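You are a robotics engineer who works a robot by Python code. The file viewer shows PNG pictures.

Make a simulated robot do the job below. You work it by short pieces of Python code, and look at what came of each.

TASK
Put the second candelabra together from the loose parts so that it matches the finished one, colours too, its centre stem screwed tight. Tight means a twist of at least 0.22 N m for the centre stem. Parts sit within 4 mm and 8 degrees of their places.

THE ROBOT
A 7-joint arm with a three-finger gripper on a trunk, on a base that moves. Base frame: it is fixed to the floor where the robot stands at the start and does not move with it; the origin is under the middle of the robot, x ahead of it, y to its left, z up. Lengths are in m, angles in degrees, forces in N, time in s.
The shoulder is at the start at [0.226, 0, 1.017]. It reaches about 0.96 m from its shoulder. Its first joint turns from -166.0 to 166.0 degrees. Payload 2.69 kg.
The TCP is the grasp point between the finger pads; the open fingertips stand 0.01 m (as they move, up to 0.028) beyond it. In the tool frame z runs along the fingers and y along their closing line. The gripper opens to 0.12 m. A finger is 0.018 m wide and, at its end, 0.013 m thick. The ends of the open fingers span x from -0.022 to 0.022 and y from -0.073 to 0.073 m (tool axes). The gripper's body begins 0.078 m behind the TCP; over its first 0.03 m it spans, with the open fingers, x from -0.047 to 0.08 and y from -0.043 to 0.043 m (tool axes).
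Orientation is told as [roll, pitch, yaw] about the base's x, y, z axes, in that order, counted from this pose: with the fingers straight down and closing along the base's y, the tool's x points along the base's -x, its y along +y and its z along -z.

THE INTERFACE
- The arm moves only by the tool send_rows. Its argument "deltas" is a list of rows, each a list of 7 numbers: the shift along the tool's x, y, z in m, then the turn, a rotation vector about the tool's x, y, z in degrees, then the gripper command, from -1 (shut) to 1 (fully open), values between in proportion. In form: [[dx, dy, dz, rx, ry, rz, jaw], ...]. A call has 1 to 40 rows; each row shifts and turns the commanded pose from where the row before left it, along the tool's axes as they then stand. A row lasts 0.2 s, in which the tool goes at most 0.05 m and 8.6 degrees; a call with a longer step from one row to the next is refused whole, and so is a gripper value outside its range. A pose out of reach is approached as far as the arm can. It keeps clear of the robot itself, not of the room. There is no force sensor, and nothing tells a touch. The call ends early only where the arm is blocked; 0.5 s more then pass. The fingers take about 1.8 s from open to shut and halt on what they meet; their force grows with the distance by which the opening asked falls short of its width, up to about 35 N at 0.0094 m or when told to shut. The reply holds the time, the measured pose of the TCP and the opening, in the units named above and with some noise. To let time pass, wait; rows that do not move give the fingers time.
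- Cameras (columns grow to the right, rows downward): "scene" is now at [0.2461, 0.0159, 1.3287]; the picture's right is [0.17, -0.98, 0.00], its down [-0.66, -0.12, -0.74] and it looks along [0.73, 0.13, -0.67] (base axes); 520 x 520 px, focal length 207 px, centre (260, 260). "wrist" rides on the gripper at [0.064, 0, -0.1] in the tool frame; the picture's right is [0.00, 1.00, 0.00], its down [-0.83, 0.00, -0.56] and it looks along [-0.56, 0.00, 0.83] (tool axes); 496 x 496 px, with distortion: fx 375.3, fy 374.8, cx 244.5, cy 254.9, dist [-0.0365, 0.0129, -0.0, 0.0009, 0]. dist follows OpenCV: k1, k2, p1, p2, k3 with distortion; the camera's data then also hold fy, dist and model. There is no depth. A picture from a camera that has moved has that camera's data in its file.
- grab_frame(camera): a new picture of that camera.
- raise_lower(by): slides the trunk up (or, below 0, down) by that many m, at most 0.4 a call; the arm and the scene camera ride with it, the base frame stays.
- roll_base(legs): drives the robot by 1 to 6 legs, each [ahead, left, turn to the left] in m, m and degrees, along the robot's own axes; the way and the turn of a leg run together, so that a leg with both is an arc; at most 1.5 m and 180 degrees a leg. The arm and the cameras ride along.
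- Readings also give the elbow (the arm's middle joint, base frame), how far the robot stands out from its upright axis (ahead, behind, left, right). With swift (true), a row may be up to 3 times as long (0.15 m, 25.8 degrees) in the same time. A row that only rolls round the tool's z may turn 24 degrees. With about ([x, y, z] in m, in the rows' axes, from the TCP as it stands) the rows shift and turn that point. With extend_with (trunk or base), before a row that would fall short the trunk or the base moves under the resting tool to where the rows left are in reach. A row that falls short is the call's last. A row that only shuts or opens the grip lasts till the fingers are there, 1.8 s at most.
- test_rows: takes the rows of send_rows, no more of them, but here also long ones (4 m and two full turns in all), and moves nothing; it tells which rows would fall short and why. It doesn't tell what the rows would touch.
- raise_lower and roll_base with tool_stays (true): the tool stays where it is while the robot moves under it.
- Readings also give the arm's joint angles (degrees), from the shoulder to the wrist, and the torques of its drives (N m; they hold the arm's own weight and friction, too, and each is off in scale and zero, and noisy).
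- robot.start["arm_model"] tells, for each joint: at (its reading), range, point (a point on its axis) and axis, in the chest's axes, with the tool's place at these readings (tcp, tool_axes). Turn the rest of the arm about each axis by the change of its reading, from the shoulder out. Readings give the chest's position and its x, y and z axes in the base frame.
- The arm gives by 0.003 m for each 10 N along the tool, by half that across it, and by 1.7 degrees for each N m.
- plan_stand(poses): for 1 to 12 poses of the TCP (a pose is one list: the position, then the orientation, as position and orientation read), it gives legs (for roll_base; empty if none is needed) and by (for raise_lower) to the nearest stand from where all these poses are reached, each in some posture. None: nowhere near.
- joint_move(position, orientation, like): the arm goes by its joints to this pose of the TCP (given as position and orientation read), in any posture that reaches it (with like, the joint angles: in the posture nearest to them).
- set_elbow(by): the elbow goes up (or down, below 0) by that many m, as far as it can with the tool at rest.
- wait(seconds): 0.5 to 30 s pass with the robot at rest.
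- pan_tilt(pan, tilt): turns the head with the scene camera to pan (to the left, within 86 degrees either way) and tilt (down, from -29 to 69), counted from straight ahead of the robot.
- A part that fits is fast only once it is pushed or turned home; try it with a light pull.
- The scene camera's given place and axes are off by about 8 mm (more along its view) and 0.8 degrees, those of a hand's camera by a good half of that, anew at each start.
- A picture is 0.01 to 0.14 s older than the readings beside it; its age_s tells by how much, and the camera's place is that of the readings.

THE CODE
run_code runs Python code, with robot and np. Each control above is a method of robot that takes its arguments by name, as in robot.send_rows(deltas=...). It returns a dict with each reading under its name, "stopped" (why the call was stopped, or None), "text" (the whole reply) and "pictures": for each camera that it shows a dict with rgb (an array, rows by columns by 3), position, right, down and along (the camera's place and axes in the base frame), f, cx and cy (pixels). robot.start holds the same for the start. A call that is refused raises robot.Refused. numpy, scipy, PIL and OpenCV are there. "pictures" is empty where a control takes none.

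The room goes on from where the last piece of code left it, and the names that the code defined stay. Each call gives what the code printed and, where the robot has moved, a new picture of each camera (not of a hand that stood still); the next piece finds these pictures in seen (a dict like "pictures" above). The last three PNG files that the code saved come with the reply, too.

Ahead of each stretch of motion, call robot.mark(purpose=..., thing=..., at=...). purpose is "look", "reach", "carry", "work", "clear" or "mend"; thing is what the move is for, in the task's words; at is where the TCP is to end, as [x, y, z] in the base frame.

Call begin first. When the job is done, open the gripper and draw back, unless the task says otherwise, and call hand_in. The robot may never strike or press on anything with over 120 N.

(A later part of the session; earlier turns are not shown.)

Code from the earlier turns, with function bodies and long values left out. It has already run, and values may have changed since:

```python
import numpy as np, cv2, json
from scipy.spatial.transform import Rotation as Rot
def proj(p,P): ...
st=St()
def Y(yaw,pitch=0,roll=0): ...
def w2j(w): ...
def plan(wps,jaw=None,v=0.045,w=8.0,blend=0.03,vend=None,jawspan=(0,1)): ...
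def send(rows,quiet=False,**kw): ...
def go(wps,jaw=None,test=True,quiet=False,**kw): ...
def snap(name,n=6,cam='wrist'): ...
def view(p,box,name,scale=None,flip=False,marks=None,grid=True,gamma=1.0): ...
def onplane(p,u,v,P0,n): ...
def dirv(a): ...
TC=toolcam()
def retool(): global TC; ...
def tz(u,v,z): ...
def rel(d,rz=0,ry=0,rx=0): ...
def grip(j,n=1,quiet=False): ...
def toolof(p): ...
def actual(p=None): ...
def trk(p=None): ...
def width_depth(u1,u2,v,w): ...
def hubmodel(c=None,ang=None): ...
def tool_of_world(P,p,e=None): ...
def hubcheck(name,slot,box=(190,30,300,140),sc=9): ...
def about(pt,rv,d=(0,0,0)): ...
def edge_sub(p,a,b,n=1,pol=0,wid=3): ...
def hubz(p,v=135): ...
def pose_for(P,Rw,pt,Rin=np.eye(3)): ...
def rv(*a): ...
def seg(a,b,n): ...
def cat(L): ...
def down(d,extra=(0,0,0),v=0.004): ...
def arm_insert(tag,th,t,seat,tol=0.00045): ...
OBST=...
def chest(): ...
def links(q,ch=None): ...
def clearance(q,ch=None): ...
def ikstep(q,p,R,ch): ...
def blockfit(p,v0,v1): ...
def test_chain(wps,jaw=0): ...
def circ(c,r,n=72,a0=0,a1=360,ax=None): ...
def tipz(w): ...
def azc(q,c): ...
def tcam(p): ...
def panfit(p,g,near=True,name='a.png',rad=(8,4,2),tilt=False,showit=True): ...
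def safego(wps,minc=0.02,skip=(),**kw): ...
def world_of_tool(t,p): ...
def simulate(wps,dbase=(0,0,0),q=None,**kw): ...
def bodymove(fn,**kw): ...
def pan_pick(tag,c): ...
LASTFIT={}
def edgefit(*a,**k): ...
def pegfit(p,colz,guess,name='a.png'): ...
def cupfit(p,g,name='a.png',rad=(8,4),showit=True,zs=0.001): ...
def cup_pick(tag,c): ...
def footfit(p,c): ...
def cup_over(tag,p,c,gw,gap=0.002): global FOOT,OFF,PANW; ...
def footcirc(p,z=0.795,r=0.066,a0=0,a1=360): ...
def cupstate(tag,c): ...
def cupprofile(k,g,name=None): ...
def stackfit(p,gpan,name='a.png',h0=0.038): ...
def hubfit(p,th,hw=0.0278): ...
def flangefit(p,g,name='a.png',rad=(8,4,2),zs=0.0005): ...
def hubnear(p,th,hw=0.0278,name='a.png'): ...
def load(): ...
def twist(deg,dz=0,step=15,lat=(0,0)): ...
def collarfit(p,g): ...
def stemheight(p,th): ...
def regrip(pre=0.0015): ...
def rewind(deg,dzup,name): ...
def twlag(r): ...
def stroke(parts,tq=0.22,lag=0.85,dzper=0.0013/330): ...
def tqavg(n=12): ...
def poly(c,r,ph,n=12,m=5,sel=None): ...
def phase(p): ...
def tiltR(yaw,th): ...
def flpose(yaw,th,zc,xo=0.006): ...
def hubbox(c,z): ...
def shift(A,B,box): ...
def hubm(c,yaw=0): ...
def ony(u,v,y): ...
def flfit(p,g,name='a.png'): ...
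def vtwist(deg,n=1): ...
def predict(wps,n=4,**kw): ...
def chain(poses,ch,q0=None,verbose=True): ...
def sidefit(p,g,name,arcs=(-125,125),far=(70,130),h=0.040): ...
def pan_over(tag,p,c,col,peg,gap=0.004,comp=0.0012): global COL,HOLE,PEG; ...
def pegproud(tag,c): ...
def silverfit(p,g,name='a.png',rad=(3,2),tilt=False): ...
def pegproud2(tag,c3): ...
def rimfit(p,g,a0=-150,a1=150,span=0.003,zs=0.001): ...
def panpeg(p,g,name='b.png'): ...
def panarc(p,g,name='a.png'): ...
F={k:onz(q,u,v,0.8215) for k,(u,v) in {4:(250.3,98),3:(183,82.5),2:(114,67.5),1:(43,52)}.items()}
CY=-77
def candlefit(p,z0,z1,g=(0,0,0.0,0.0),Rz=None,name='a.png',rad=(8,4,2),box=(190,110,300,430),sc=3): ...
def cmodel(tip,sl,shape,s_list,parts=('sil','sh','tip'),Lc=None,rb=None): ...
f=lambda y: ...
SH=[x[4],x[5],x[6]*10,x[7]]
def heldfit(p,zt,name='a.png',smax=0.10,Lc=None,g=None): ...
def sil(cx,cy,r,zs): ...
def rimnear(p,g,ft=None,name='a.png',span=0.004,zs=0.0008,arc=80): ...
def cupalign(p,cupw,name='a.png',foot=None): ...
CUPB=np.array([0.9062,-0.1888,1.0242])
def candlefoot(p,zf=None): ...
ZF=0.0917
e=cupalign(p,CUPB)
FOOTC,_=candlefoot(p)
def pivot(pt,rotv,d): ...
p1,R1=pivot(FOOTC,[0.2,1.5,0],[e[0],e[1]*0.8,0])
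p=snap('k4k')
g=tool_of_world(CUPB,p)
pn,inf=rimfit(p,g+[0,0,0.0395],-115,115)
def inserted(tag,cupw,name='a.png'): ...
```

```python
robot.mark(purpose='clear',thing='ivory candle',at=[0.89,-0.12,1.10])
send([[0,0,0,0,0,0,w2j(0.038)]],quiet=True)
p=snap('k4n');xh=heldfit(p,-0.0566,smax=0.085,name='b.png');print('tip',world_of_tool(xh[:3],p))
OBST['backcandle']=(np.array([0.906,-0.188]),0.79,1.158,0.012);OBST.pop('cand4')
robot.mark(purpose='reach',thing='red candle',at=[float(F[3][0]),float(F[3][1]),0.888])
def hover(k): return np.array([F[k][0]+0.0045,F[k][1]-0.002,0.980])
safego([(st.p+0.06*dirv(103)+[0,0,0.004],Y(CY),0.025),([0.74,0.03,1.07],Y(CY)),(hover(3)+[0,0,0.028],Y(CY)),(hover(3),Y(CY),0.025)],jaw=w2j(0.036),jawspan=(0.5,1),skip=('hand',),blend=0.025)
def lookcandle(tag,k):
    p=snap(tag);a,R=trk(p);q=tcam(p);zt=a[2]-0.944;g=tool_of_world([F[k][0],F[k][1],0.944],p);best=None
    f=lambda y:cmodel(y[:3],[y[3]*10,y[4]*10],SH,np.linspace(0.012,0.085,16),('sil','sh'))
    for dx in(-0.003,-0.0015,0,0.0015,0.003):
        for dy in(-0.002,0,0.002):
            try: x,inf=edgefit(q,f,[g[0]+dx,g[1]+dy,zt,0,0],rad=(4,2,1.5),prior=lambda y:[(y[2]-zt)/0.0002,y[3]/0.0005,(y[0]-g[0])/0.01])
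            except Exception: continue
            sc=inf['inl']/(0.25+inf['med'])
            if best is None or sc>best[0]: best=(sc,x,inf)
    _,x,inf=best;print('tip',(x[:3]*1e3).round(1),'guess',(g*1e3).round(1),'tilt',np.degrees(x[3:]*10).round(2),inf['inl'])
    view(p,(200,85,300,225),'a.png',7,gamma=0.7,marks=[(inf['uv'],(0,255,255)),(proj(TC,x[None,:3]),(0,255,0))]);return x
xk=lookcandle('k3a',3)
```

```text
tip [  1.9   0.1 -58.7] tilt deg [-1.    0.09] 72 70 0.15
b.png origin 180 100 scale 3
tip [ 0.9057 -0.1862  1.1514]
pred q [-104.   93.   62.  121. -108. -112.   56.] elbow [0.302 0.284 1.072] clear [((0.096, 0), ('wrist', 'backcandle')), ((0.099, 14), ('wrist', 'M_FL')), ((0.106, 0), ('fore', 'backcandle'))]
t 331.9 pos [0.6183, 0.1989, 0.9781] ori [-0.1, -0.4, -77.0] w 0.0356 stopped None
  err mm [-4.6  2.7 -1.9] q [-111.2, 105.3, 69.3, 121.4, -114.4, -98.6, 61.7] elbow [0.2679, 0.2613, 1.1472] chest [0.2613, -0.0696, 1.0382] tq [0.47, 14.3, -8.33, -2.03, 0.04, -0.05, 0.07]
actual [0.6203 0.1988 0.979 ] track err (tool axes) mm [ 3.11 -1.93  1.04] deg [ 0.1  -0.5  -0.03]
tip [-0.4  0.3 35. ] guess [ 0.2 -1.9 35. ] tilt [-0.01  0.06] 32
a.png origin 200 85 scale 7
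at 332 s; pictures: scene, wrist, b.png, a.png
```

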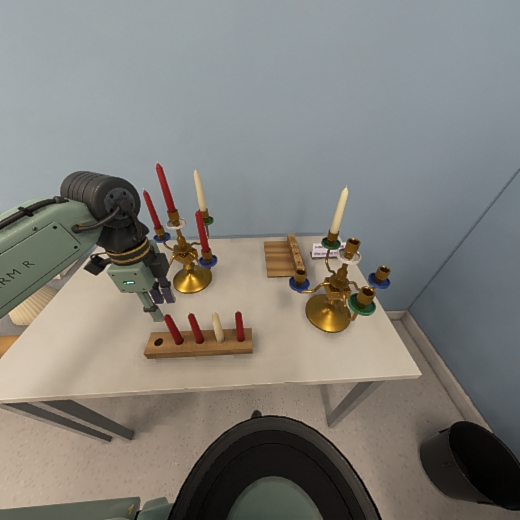

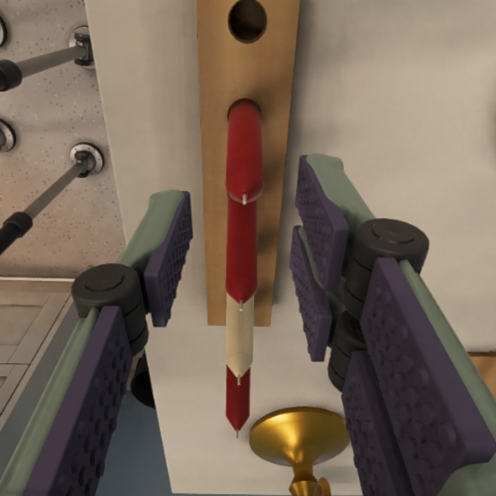

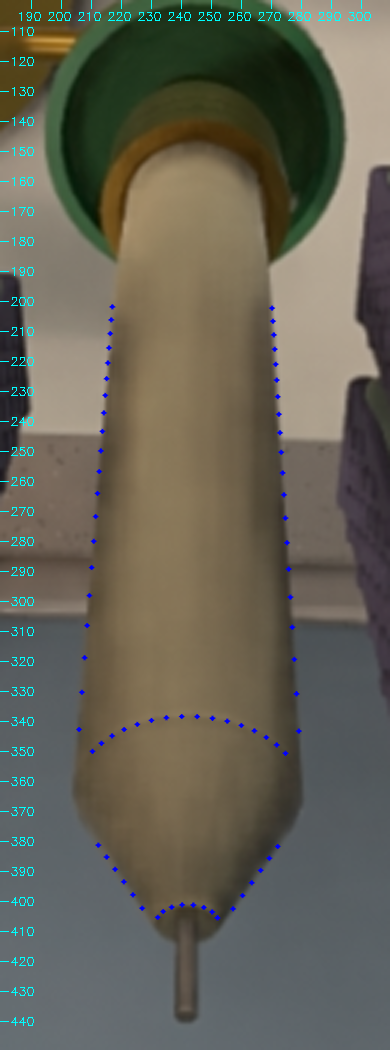

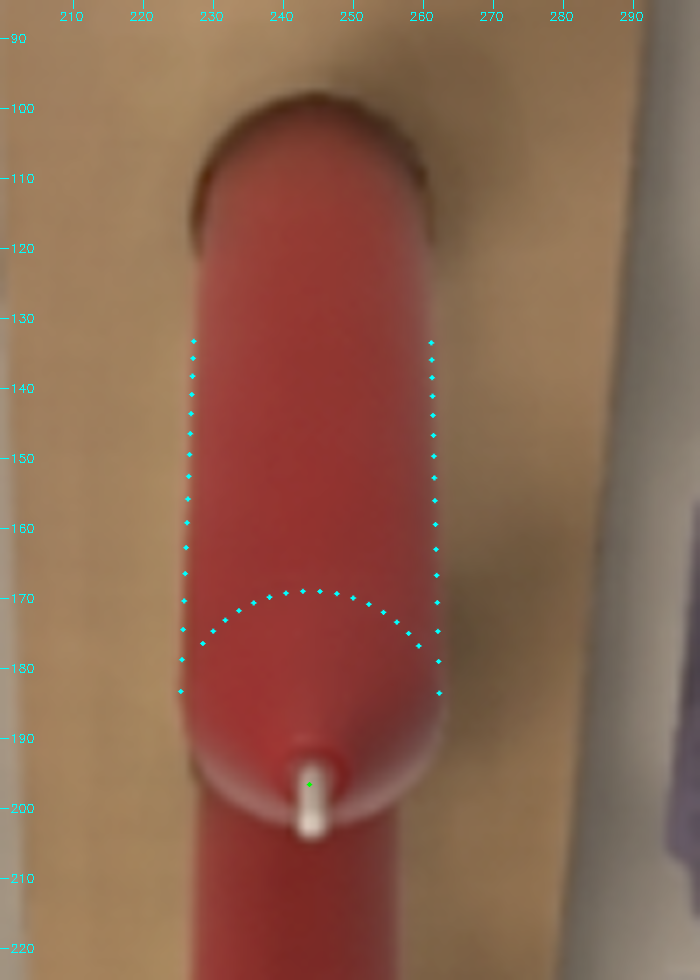

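```python
def candle_pick(tag,x):
    go([rel([x[0]+0.0011,x[1]-0.0007,0.012]),rel([x[0]+0.0011,x[1]-0.0007,x[2]+0.056])],v=0.022,blend=0.005,jaw=w2j(0.032))
    p=snap(tag+'e');a,R=trk(p);xh=heldfit(p,a[2]-0.944,name='b.png',smax=0.085)
    c=xh[:2]+xh[3:]*10*0.062
    if np.abs(c).max()>0.004 or LASTFIT['inl']<35: raise Exception('candle not where expected')
    r=send([[c[0]-0.0002,c[1],0,0,0,0,w2j(0.025)],[0,0,0,0,0,0,w2j(0.0115)]])
    if not 0.016<r['width']<0.022: raise Exception('grip')
    p=snap(tag+'f');return xh[2],heldfit(p,xh[2],name='b.png',smax=0.085)
zt,xh=candle_pick('k3',xk)
ZF=0.5*(zt+xh[2])+0.1485;print('ZF',ZF)
CUPR=np.array([0.8186,-0.318,0.977])
robot.mark(purpose='carry',thing='red candle',at=[0.8186,-0.318,1.047])
tgt=CUPR+[0.001,-0.001,ZF+0.010]
safego([(st.p+[0,0,0.035],None,0.012),(st.p+[0.002,0,0.18],None),([0.66,-0.05,1.13],None),([0.72,-0.255,1.145],None),(tgt+[-0.004,0,0.05],None,0.04),(tgt,None,0.02)],skip=('hand',),blend=0.03)
p=snap('k3h');trk(p);e=cupalign(p,CUPR);xh=heldfit(p,ZF-0.1485,name='b.png',smax=0.085)
```

```text
t 333.5 pos [0.618, 0.1976, 0.8869] ori [-0.1, -0.5, -77.0] w 0.0313 stopped None
  err mm [-4.4  0.8 -2.1] q [-111.7, 99.7, 79.9, 127.1, -104.3, -91.9, 60.2] elbow [0.2625, 0.271, 1.1025] chest [0.2624, -0.0697, 1.0356] tq [0.37, 13.85, -8.84, -0.67, -0.02, -0.02, 0.02]
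actual [0.6191 0.1984 0.8887] track err (tool axes) mm [ 2.35 -2.79  0.29] deg [ 0.05 -0.48  0.02]
tip [  1.1   1.3 -54.5] tilt deg [-0.15  0.11] 69 65 0.13
b.png origin 180 100 scale 3
t 334.2 pos [0.6192, 0.1994, 0.8877] ori [-0.1, -0.4, -77.0] w 0.0179 stopped None
  err mm [-4.4  1.6 -1.3] q [-111.4, 99.7, 80.0, 126.8, -104.2, -91.9, 60.3] elbow [0.2638, 0.2727, 1.1007] chest [0.2624, -0.0697, 1.0356] tq [0.03, 14.42, -8.81, -1.27, 0.04, 0.08, 0.01]
tip [  0.4   0.7 -54.4] tilt deg [ 3.25 -1.01] 60 48 0.34
b.png origin 180 100 scale 3
ZF 0.09400722442124751
pred q [ -18.  119.   79.   81. -118. -103.    8.] elbow [ 0.669 -0.006  1.217] clear [((0.085, 0), ('wrist', 'M_FL')), ((0.105, 0), ('fore', 'M_FL')), ((0.121, 22), ('fore', 'backcandle'))]
t 339.3 pos [0.8176, -0.3175, 1.0822] ori [-0.3, -0.3, -77.1] w 0.0179 stopped None
  err mm [-2.   1.5  1.2] q [-18.8, 116.9, 76.6, 82.1, -116.0, -105.2, 6.5] elbow [0.6723, -0.0035, 1.2059] chest [0.2623, -0.0698, 1.0361] tq [-0.26, 18.74, -8.36, -3.45, -0.06, 0.01, 0.08]
actual [ 0.8175 -0.3175  1.083 ] track err (tool axes) mm [ 1.97 -1.67 -2.03] deg [ 0.27 -0.48 -0.05]
pan [ -3.    1.4 146.3] 112 0.08 cup z by pan 106.8 by pose 106.0
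foot [-1.03 -0.15] 0.09400722442124751 37 0.08
cup rim in tool [ -1.8    1.79 106.42] guess [ -3.    1.4 106.4] 52 0.18
a.png origin 195 85 scale 10
rim - foot [-0.76  1.94 12.41] cup world [ 0.8194 -0.3198  0.9766]
tip [  0.5   0.4 -54.6] tilt deg [ 0.05 -0.07] 58 50 0.22
b.png origin 180 100 scale 3
at 339 s; pictures: scene, wrist, a.png, b.png
```

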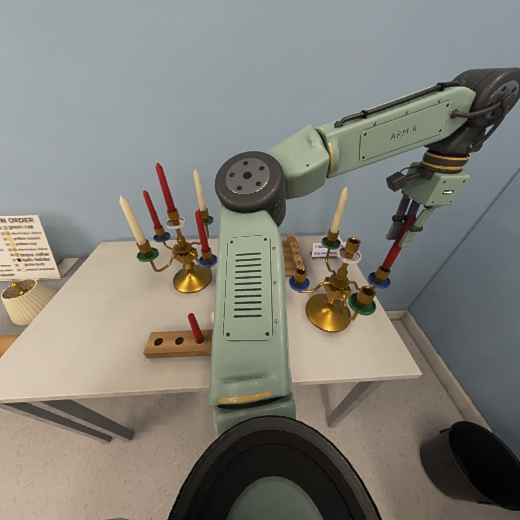

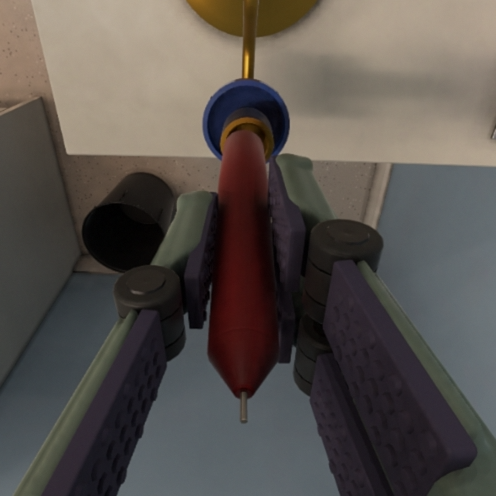

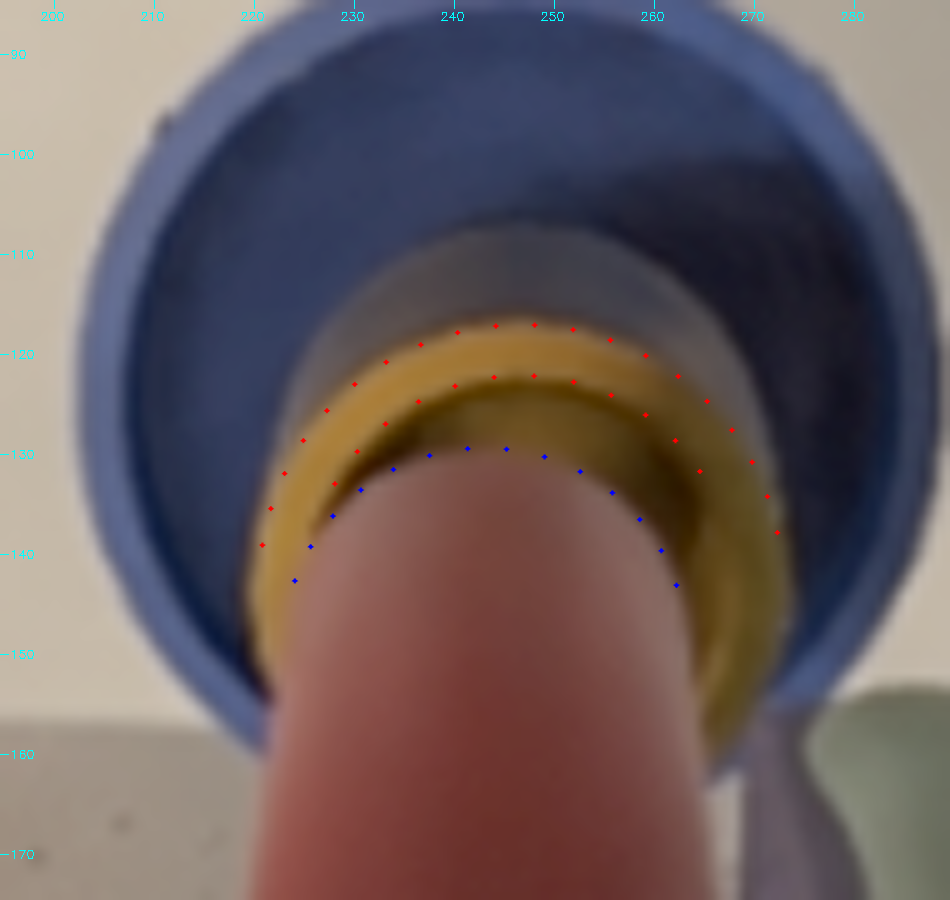

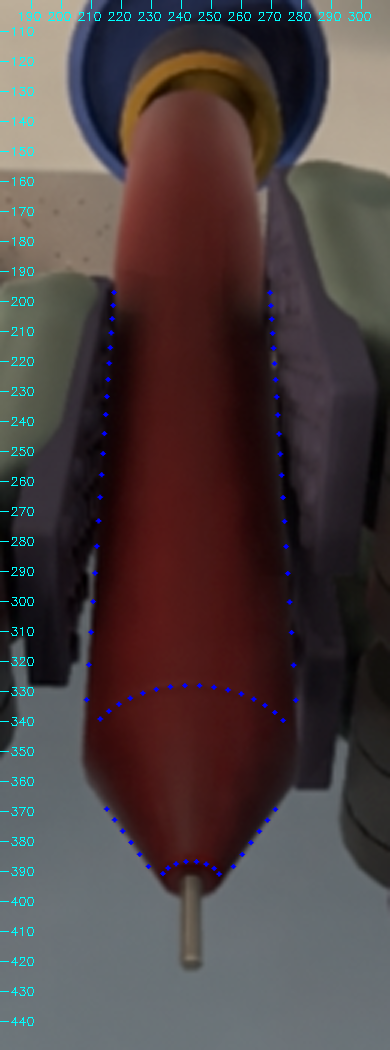

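```python
CUPR=np.array([0.8194,-0.3198,0.9766])
go([rel([e[0],e[1],e[2]-0.003])],v=0.005);p=snap('k3i');trk(p);e=cupalign(p,CUPR);print(st.last['joint torques'])
```

```text
t 340.1 pos [0.8202, -0.3177, 1.0727] ori [-0.3, -0.4, -77.0] w 0.0179 stopped None
  err mm [-1.5  1.6  1.1] q [-18.8, 116.0, 77.0, 82.7, -115.4, -104.5, 6.4] elbow [0.6744, -0.0022, 1.1991] chest [0.2625, -0.0698, 1.0361] tq [0.02, 18.14, -8.67, -2.43, 0.07, 0.06, 0.03]
actual [ 0.8188 -0.3167  1.073 ] track err (tool axes) mm [ 3.23 -2.17 -1.39] deg [ 0.28 -0.35 -0.01]
pan [ -1.8  -0.5 136.5] 113 0.07 cup z by pan 97.0 by pose 96.4
foot [ 1.32 -0.38] 0.09400722442124751 32 0.21
cup rim in tool [-0.63 -0.19 96.7 ] guess [-1.8 -0.5 96.7] 56 0.23
a.png origin 195 85 scale 10
rim - foot [-1.95  0.19  2.69] cup world [ 0.8184 -0.318   0.9763]
[0.02, 18.14, -8.67, -2.43, 0.07, 0.06, 0.03]
at 340 s; pictures: scene, wrist, a.png
```

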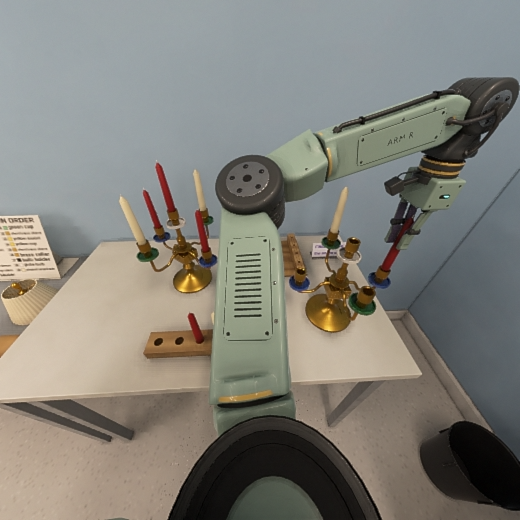

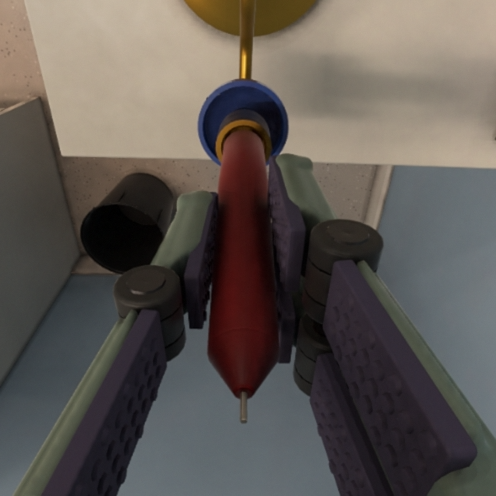

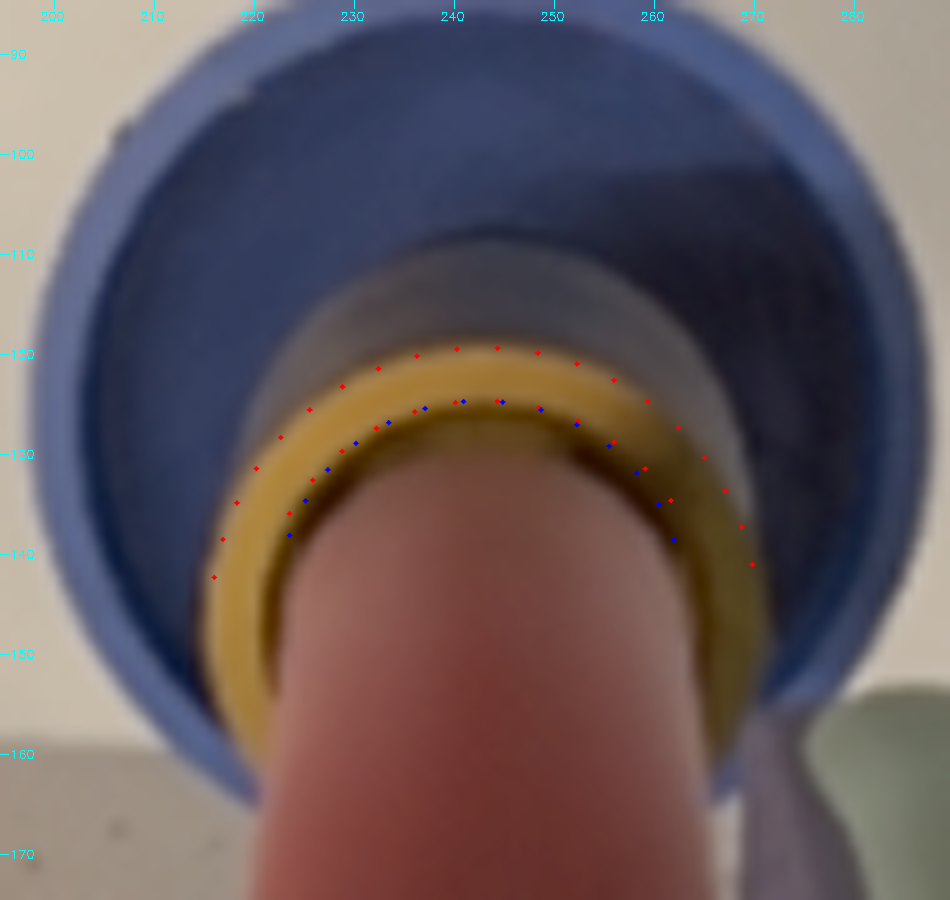

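```python
def candle_insert(tag,e,cupw):
    t0=st.last['joint torques'][1]
    go([rel([e[0],e[1],0.0012]),rel([e[0],e[1],e[2]+0.007])],v=0.004,blend=0.001)
    p=snap(tag+'k');trk(p);g=tool_of_world(cupw,p);pn,inf=rimfit(p,g+[0,0,0.0395],-115,115,span=0.003);ins=ZF-0.5*(pn[2]-0.0395+g[2]);t1=st.last['joint torques'][1]
    print('inserted %.1f'%(ins*1e3),'J2',t0,t1)
    if ins<0.005 or t1<t0-1.6: raise Exception('did not enter freely')
    down(0.0215-ins+0.0017,v=0.005);inserted(tag+'l',cupw)
candle_insert('k3',np.array([0.0004,0,0.0027]),CUPR)
```

```text
t 341.3 pos [0.8186, -0.3168, 1.0627] ori [-0.2, -0.4, -77.0] w 0.0179 stopped None
  err mm [-3.   2.1  0.8] q [-19.3, 115.1, 77.1, 84.2, -114.7, -103.7, 5.9] elbow [0.679, 0.0009, 1.1965] chest [0.2624, -0.0698, 1.0361] tq [0.64, 18.26, -8.69, -2.54, 0.06, -0.22, 0.02]
actual [ 0.8198 -0.3165  1.062 ] track err (tool axes) mm [ 2.77 -1.18 -0.1 ] deg [ 0.2  -0.44 -0.01]
inserted 7.7 J2 18.14 18.26
t 342.5 pos [0.8195, -0.3167, 1.0494] ori [-0.2, -0.4, -77.0] w 0.0179 stopped None
  err mm [-2.1  2.2  3. ] q [-19.7, 113.8, 77.6, 85.8, -113.7, -102.6, 5.2] elbow [0.6779, 0.0046, 1.1895] chest [0.2624, -0.0697, 1.0361] tq [0.38, 17.43, -7.93, -1.63, 0.0, -0.04, -0.02]
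actual [ 0.82   -0.3172  1.0492] track err (tool axes) mm [ 2.05 -1.15 -2.8 ] deg [ 0.11 -0.51  0.07]
tip [  0.5   0.4 -54.5] tilt deg [ 0.04 -0.07] 59 52 0.23
a.png origin 180 100 scale 3
inserted mm: by pan 21.2 by pose 21.4 tip world z 1.1037 [0.38, 17.43, -7.93, -1.63, 0.0, -0.04, -0.02]
at 343 s; pictures: scene, wrist, a.png
```

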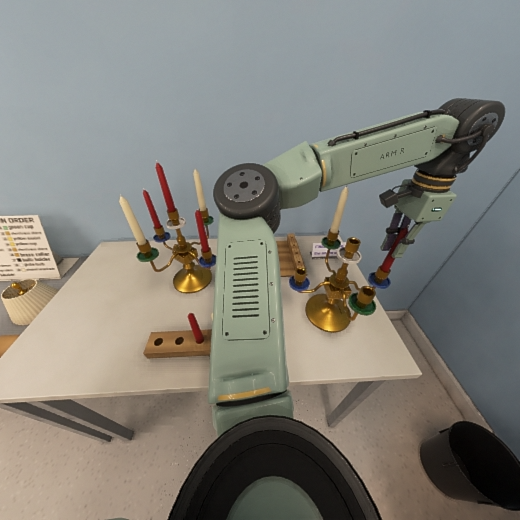

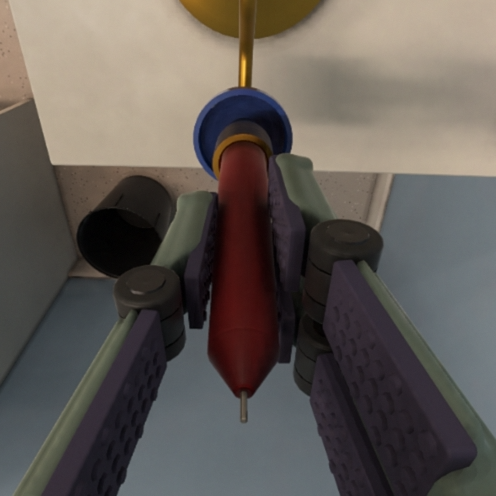

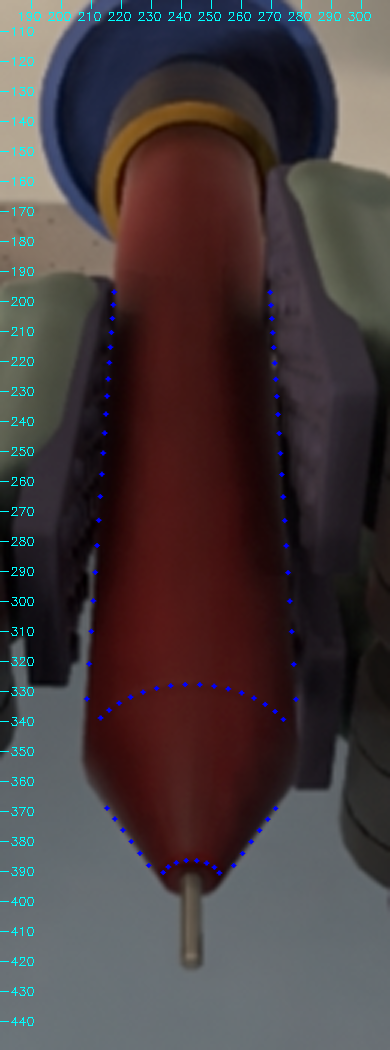

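```python
robot.mark(purpose='clear',thing='red candle',at=[0.815,-0.30,1.135])
send([[0,0,0,0,0,0,w2j(0.038)]],quiet=True)
p=snap('k3n');xh=heldfit(p,-0.056,smax=0.085,name='b.png');print('tip',world_of_tool(xh[:3],p))
OBST['rightcandle']=(CUPR[:2],0.79,1.11,0.012);OBST.pop('cand3')
robot.mark(purpose='reach',thing='red candle',at=[float(F[2][0]),float(F[2][1]),0.888])
safego([(st.p+0.02*dirv(103)+[0,0,0.088],Y(CY),0.03),([0.765,-0.16,1.13],Y(CY)),(hover(2)+[0.01,-0.02,0.04],Y(CY)),(hover(2),Y(CY),0.025)],jaw=w2j(0.036),jawspan=(0.5,1),skip=('hand',),blend=0.025)
xk=lookcandle('k2a',2)
```

```text
tip [ -0.2  -0.5 -55.9] tilt deg [0.09 0.1 ] 68 68 0.1
b.png origin 180 100 scale 3
tip [ 0.8184 -0.3155  1.1026]
pred q [ -97.   90.   59.  126. -110. -115.   44.] elbow [0.347 0.291 1.055] clear [((0.101, 0), ('fore', 'backcandle')), ((0.111, 0), ('wrist', 'rightcandle')), ((0.122, 0), ('wrist', 'backcandle'))]
t 347.2 pos [0.6308, 0.1436, 0.9761] ori [-0.3, -0.1, -77.0] w 0.036 stopped None
  err mm [-4.2  1.  -3.9] q [-105.4, 103.6, 66.3, 126.1, -115.6, -100.3, 50.7] elbow [0.3015, 0.2729, 1.1324] chest [0.2624, -0.0697, 1.0353] tq [0.43, 14.46, -7.89, -3.03, 0.01, 0.0, -0.02]
actual [0.6314 0.1453 0.9769] track err (tool axes) mm [ 3.36 -2.92  3.09] deg [ 0.26 -0.27  0.04]
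tip [ 0.3  1.  32.9] guess [-0.2 -0.9 32.9] tilt [-0.    0.33] 34
a.png origin 200 85 scale 7
at 347 s; pictures: scene, wrist, b.png, a.png
```

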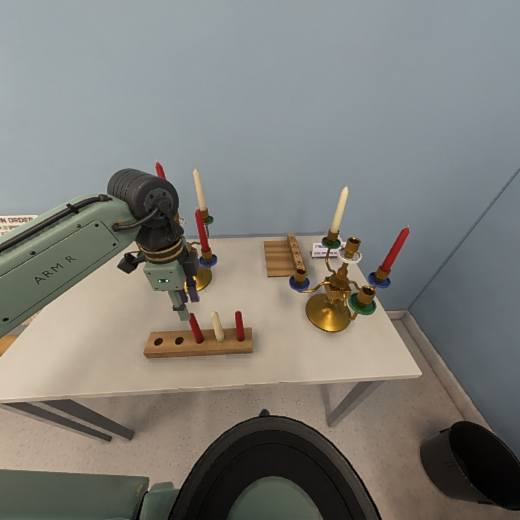

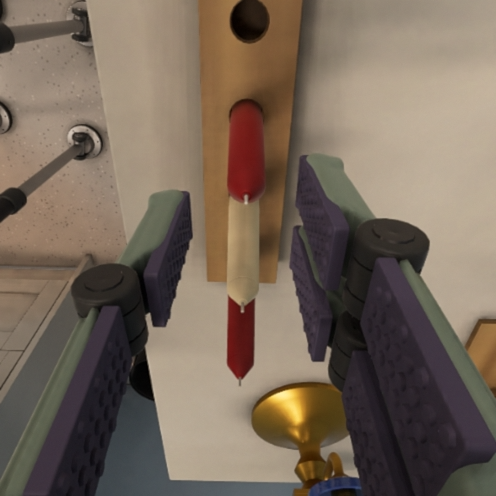

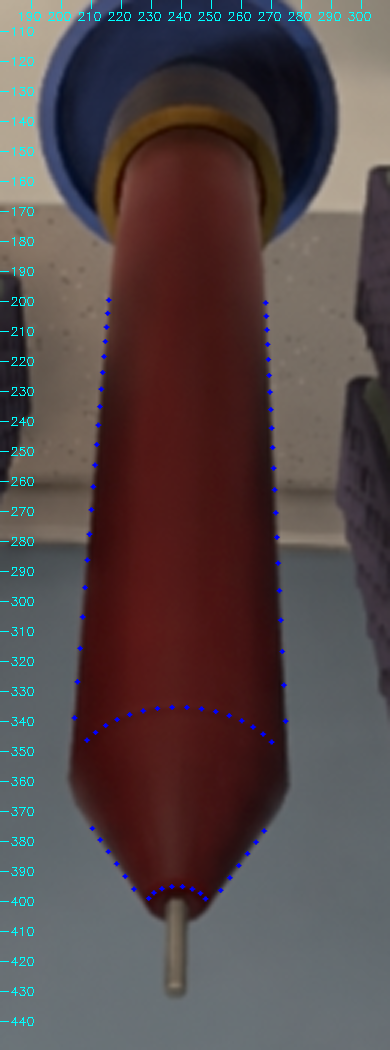

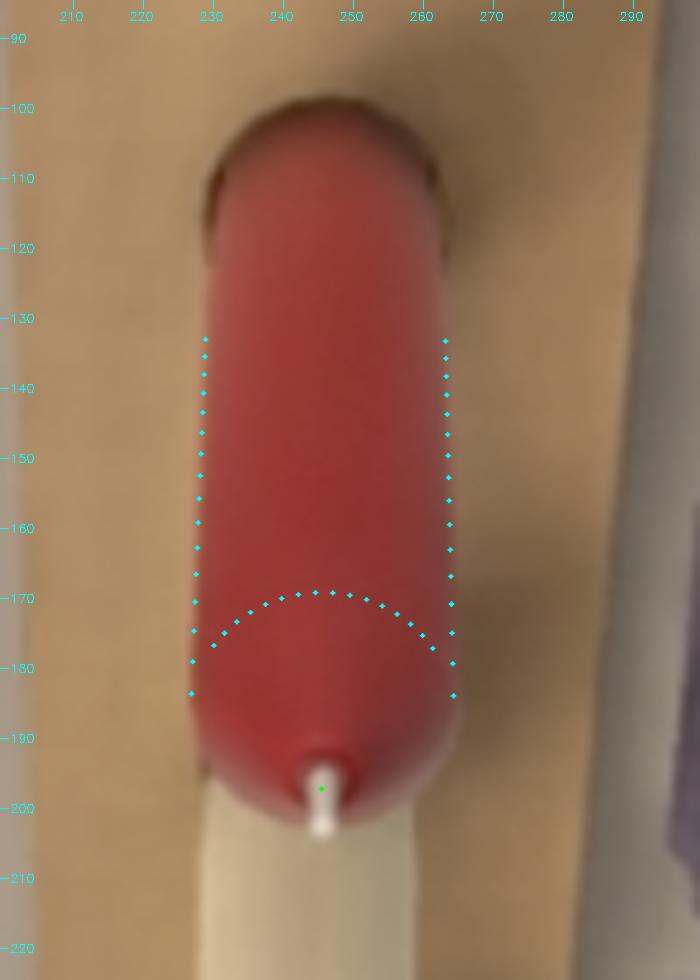

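```python
CUPC=np.array([0.7968,-0.2110,1.0705])
for z in(1.165,1.175,1.185):
    rows=plan([(st.p+[0,0,0.09],None),([0.73,-0.03,z-0.01],None),([CUPC[0],CUPC[1],z],None)])
    print(z,len(rows),robot.test_rows(deltas=rows)['text'][:400])
```

```text
1.165 12 every row is in reach
1.175 13 every row is in reach
1.185 13 every row is in reach
at 347 s; pictures: scene, wrist
```

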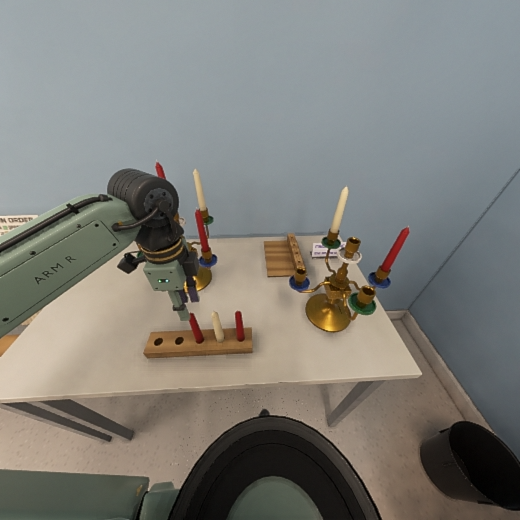

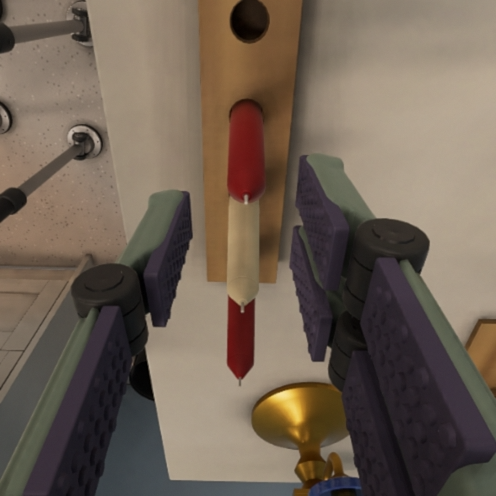

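```python
xk2=xk.copy();xk2[1]+=0.001;xk2[2]+=0.002
zt,xh=candle_pick('k2',xk2)
ZF=0.5*(zt+xh[2])+0.1485;print('ZF',ZF)
robot.mark(purpose='carry',thing='red candle',at=[0.797,-0.211,1.14])
tgt=CUPC+[0.002,-0.002,ZF+0.010]
safego([(st.p+[0,0,0.035],None,0.012),(st.p+[0.002,0,0.175],None),([0.745,-0.03,1.15],None),(tgt+[-0.012,0.055,0.008],None),(tgt,None,0.02)],skip=('hand',),blend=0.03)
p=snap('k2h');trk(p);e=cupalign(p,CUPC);FOOTC,_=candlefoot(p);xh=heldfit(p,ZF-0.1485,name='b.png',smax=0.085)
```

```text
t 348.8 pos [0.6328, 0.1456, 0.8886] ori [-0.3, -0.1, -76.9] w 0.0322 stopped None
  err mm [-3.1  1.3 -0.5] q [-105.7, 97.5, 77.9, 131.4, -104.0, -94.1, 49.6] elbow [0.3002, 0.2766, 1.0904] chest [0.2624, -0.0698, 1.0359] tq [-0.1, 14.0, -8.12, -0.56, 0.16, 0.11, 0.05]
actual [0.6327 0.147  0.8884] track err (tool axes) mm [ 3.34 -2.57  0.67] deg [ 0.32 -0.2   0.01]
tip [  0.   -2.2 -54.7] tilt deg [-0.26  0.27] 65 65 0.16
b.png origin 180 100 scale 3
t 349.5 pos [0.6317, 0.1455, 0.8881] ori [-0.3, -0.1, -77.0] w 0.0179 stopped None
  err mm [-2.4  2.1 -1. ] q [-105.9, 97.5, 77.8, 131.9, -104.0, -94.1, 49.4] elbow [0.2985, 0.2798, 1.0913] chest [0.2624, -0.0697, 1.0359] tq [0.78, 14.45, -8.13, -1.52, -0.02, -0.11, 0.04]
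tip [  1.2   0.1 -55.3] tilt deg [ 0.87 -0.44] 55 44 0.19
b.png origin 180 100 scale 3
ZF 0.09350874011603579
pred q [ -33.  124.   68.   81. -123. -113.   14.] elbow [0.625 0.06  1.248] clear [((0.097, 0), ('wrist', 'M_FR')), ((0.105, 0), ('wrist', 'cand2')), ((0.117, 1), ('wrist', 'M_FL'))]
t 353.5 pos [0.7954, -0.2101, 1.1741] ori [-0.3, 0.0, -76.9] w 0.0176 stopped None
  err mm [-3.4  2.9  0.1] q [-33.7, 123.8, 67.3, 81.7, -123.6, -113.4, 14.5] elbow [0.6218, 0.0634, 1.2481] chest [0.2606, -0.0705, 1.0362] tq [0.31, 16.14, -7.95, -3.41, 0.04, 0.03, -0.02]
actual [ 0.7978 -0.2096  1.1738] track err (tool axes) mm [ 3.54 -0.24  0.17] deg [ 0.26 -0.21 -0.07]
pan [ -0.1  -0.2 143.9] 117 0.17 cup z by pan 104.4 by pose 103.3
foot [-1.19  0.2 ] 0.09350874011603579 39 0.07
cup rim in tool [ -0.07   0.82 103.89] guess [ -0.1  -0.2 103.9] 61 0.16
a.png origin 195 85 scale 10
rim - foot [ 1.12  0.63 10.38] cup world [ 0.7982 -0.21    1.0699]
foot [-1.19  0.2 ] 0.09350874011603579 39 0.07
tip [  1.4   0.  -55.5] tilt deg [2.08 0.51] 58 49 0.21
b.png origin 180 100 scale 3
at 354 s; pictures: scene, wrist, a.png, b.png
```

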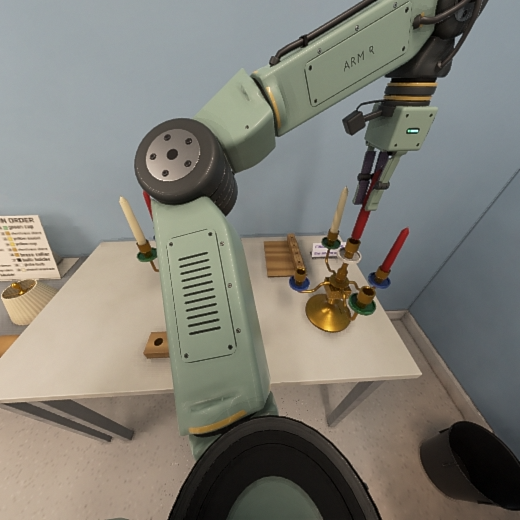

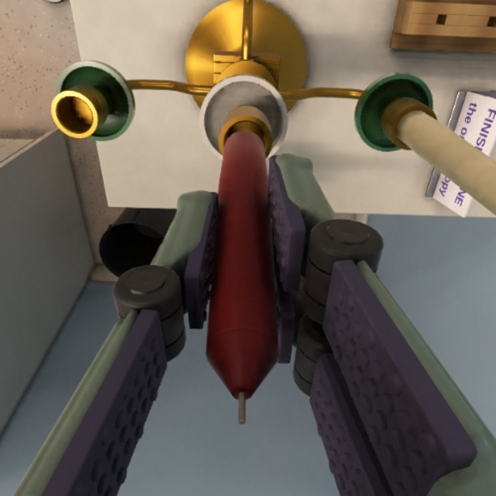

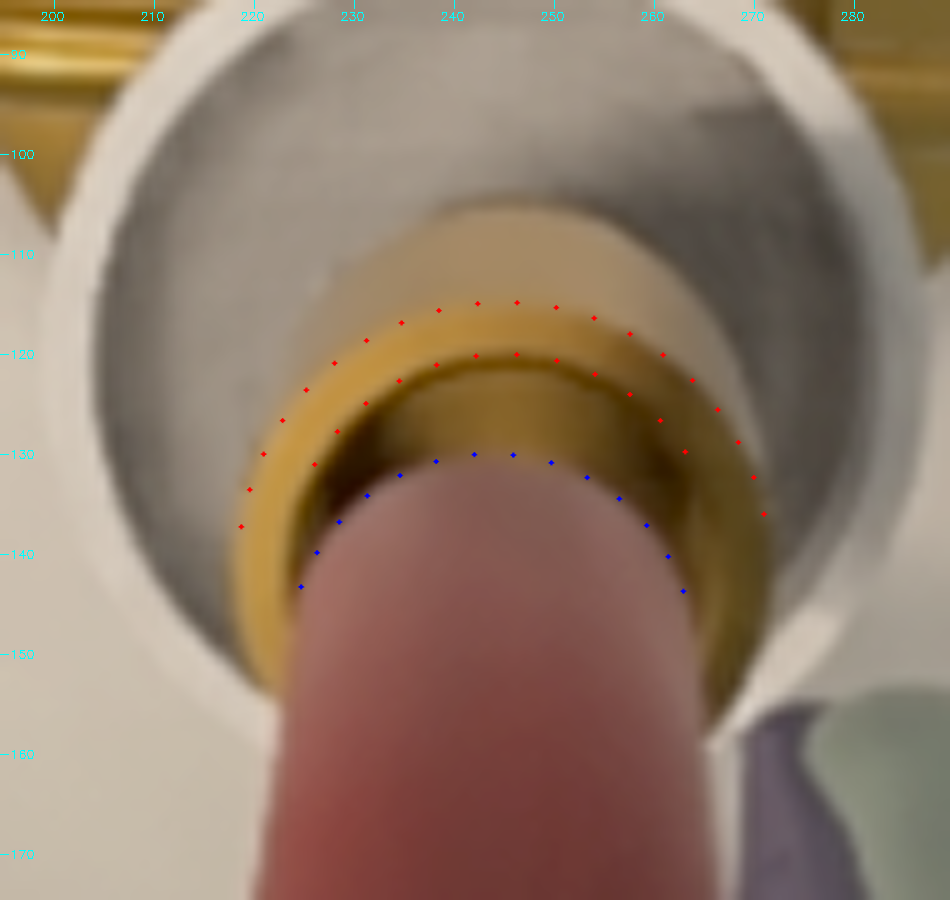

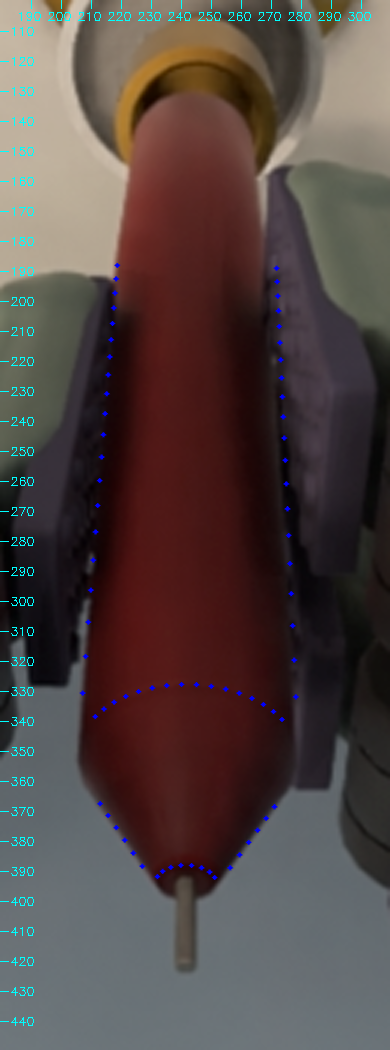

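```python
CUPC=np.array([0.7975,-0.2105,1.070])
def mouth_and_in(tag,e,cupw):
    go([rel([e[0],e[1],e[2]-0.003])],v=0.005);p=snap(tag+'i');trk(p);e=cupalign(p,cupw,'b.png',foot=FOOTC)
    if np.hypot(*e[:2])>0.003 or not 0.0005<e[2]<0.006: raise Exception('check')
    candle_insert(tag,e,cupw)
mouth_and_in('k2',e,CUPC)
```

```text
t 354.4 pos [0.7973, -0.2087, 1.1673] ori [-0.3, -0.1, -76.9] w 0.0176 stopped None
  err mm [-1.9  3.1  0.7] q [-34.2, 123.1, 67.2, 82.9, -123.4, -112.8, 14.1] elbow [0.6215, 0.0642, 1.2446] chest [0.2607, -0.0706, 1.0362] tq [-0.35, 15.84, -7.8, -2.81, 0.0, -0.02, 0.07]
actual [ 0.7973 -0.2086  1.1677] track err (tool axes) mm [ 3.52 -1.05 -1.03] deg [ 0.37 -0.32  0.09]
pan [ -0.8  -0.4 137.4] 114 0.2 cup z by pan 97.9 by pose 97.7
cup rim in tool [-0.91  0.61 97.78] guess [-0.8 -0.4 97.8] 58 0.14
b.png origin 195 85 scale 10
rim - foot [0.28 0.41 4.27] cup world [ 0.7976 -0.21    1.0699]
t 355.5 pos [0.7963, -0.2086, 1.1557] ori [-0.3, -0.1, -76.9] w 0.0176 stopped None
  err mm [-3.2  2.8  0.3] q [-34.8, 122.1, 67.2, 84.7, -122.9, -111.9, 13.5] elbow [0.6252, 0.0719, 1.2395] chest [0.2606, -0.0706, 1.0362] tq [0.52, 15.58, -7.77, -3.1, -0.02, -0.09, -0.02]
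actual [ 0.7974 -0.2093  1.1563] track err (tool axes) mm [ 2.55 -1.6  -0.89] deg [ 0.32 -0.22  0.02]
inserted 6.7 J2 15.84 15.58
t 356.7 pos [0.7974, -0.2098, 1.1413] ori [-0.2, -0.1, -76.9] w 0.0176 stopped None
  err mm [-2.1  1.6  2.5] q [-35.3, 120.6, 67.5, 87.1, -122.0, -110.6, 12.6] elbow [0.6275, 0.0761, 1.2334] chest [0.2604, -0.0705, 1.0363] tq [-0.14, 14.24, -6.71, -2.12, 0.02, -0.04, -0.03]
actual [ 0.7963 -0.2099  1.1411] track err (tool axes) mm [ 2.22 -2.76 -2.23] deg [ 0.27 -0.24 -0.11]
tip [  1.4   0.  -55.4] tilt deg [2.04 0.56] 57 47 0.24
a.png origin 180 100 scale 3
inserted mm: by pan 21.4 by pose 22.0 tip world z 1.1965 [-0.14, 14.24, -6.71, -2.12, 0.02, -0.04, -0.03]
at 357 s; pictures: scene, wrist, b.png, a.png
```

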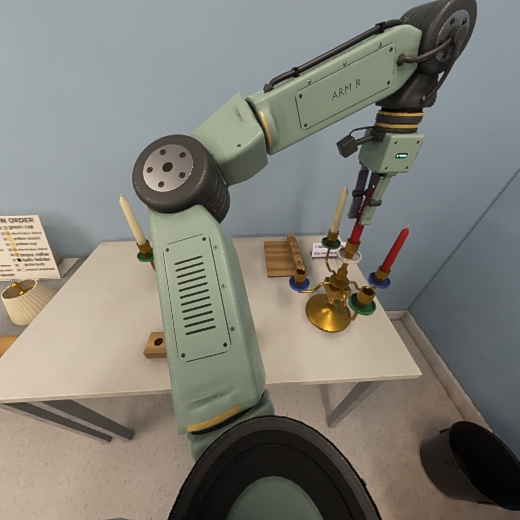

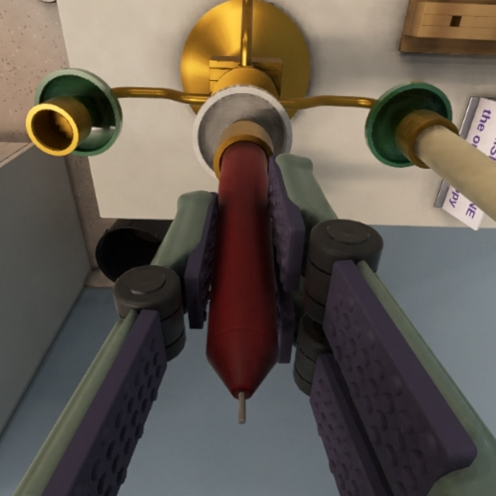

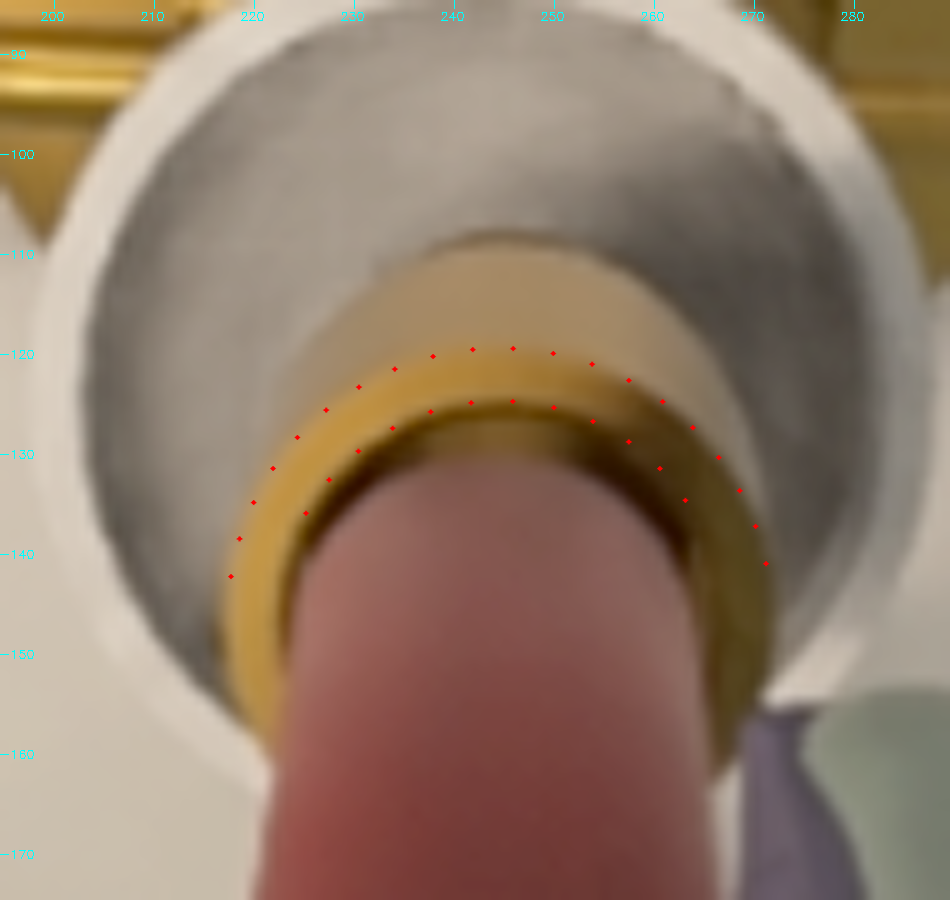

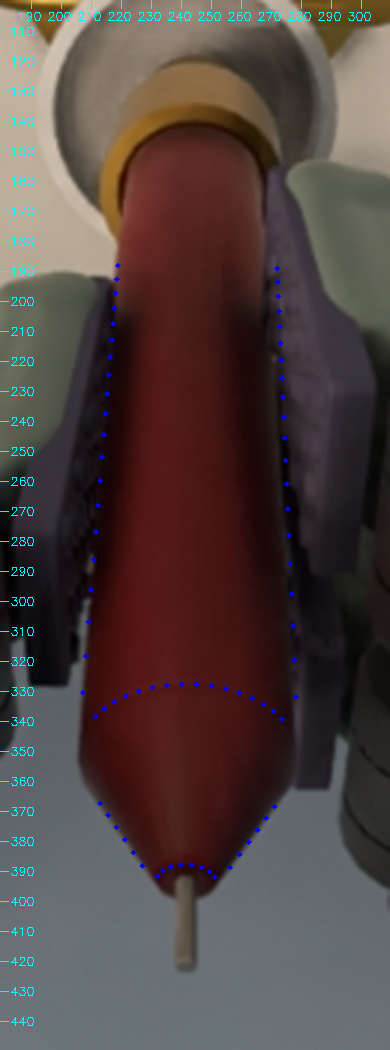

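```python
robot.mark(purpose='clear',thing='red candle',at=[0.777,-0.125,1.145])
send([[0,0,0,0,0,0,w2j(0.038)]],quiet=True)
p=snap('k2n');xh=heldfit(p,-0.056,smax=0.085,name='b.png');print('tip',world_of_tool(xh[:3],p))
OBST['centrecandle']=(CUPC[:2],0.79,1.204,0.012);OBST.pop('cand2')
robot.mark(purpose='reach',thing='ivory candle',at=[float(F[1][0]),float(F[1][1]),0.888])
safego([(st.p+0.10*dirv(103)+[0,0,0.004],Y(CY),0.03),(hover(1)+[0.01,-0.015,0.04],Y(CY)),(hover(1),Y(CY),0.025)],jaw=w2j(0.036),jawspan=(0.5,1),skip=('hand',),blend=0.025)
xk=lookcandle('k1a',1)
```

```text
tip [  0.6  -0.1 -56.1] tilt deg [0.01 0.07] 67 65 0.1
b.png origin 180 100 scale 3
tip [ 0.7973 -0.2079  1.1968]
pred q [ -90.   90.   58.  129. -112. -114.   33.] elbow [0.392 0.289 1.054] clear [((0.096, 0), ('wrist', 'centrecandle')), ((0.105, 0), ('fore', 'centrecandle')), ((0.132, 11), ('wrist', 'M_FR'))]
t 360.4 pos [0.6425, 0.0908, 0.9799] ori [-0.1, -0.4, -76.8] w 0.0359 stopped None
  err mm [-4.4  1.7 -0.1] q [-98.5, 103.3, 64.1, 129.2, -117.3, -100.3, 40.3] elbow [0.345, 0.2765, 1.1325] chest [0.2606, -0.0706, 1.0358] tq [0.6, 13.51, -7.34, -2.48, 0.07, -0.03, 0.0]
actual [0.6436 0.0902 0.9799] track err (tool axes) mm [ 1.78 -2.97  0.09] deg [ 0.02 -0.45 -0.08]
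tip [ 4.7 -0.6 35.9] guess [ 1.5 -1.  35.9] tilt [0.01 0.03] 34
a.png origin 200 85 scale 7
at 360 s; pictures: scene, wrist, b.png, a.png
```

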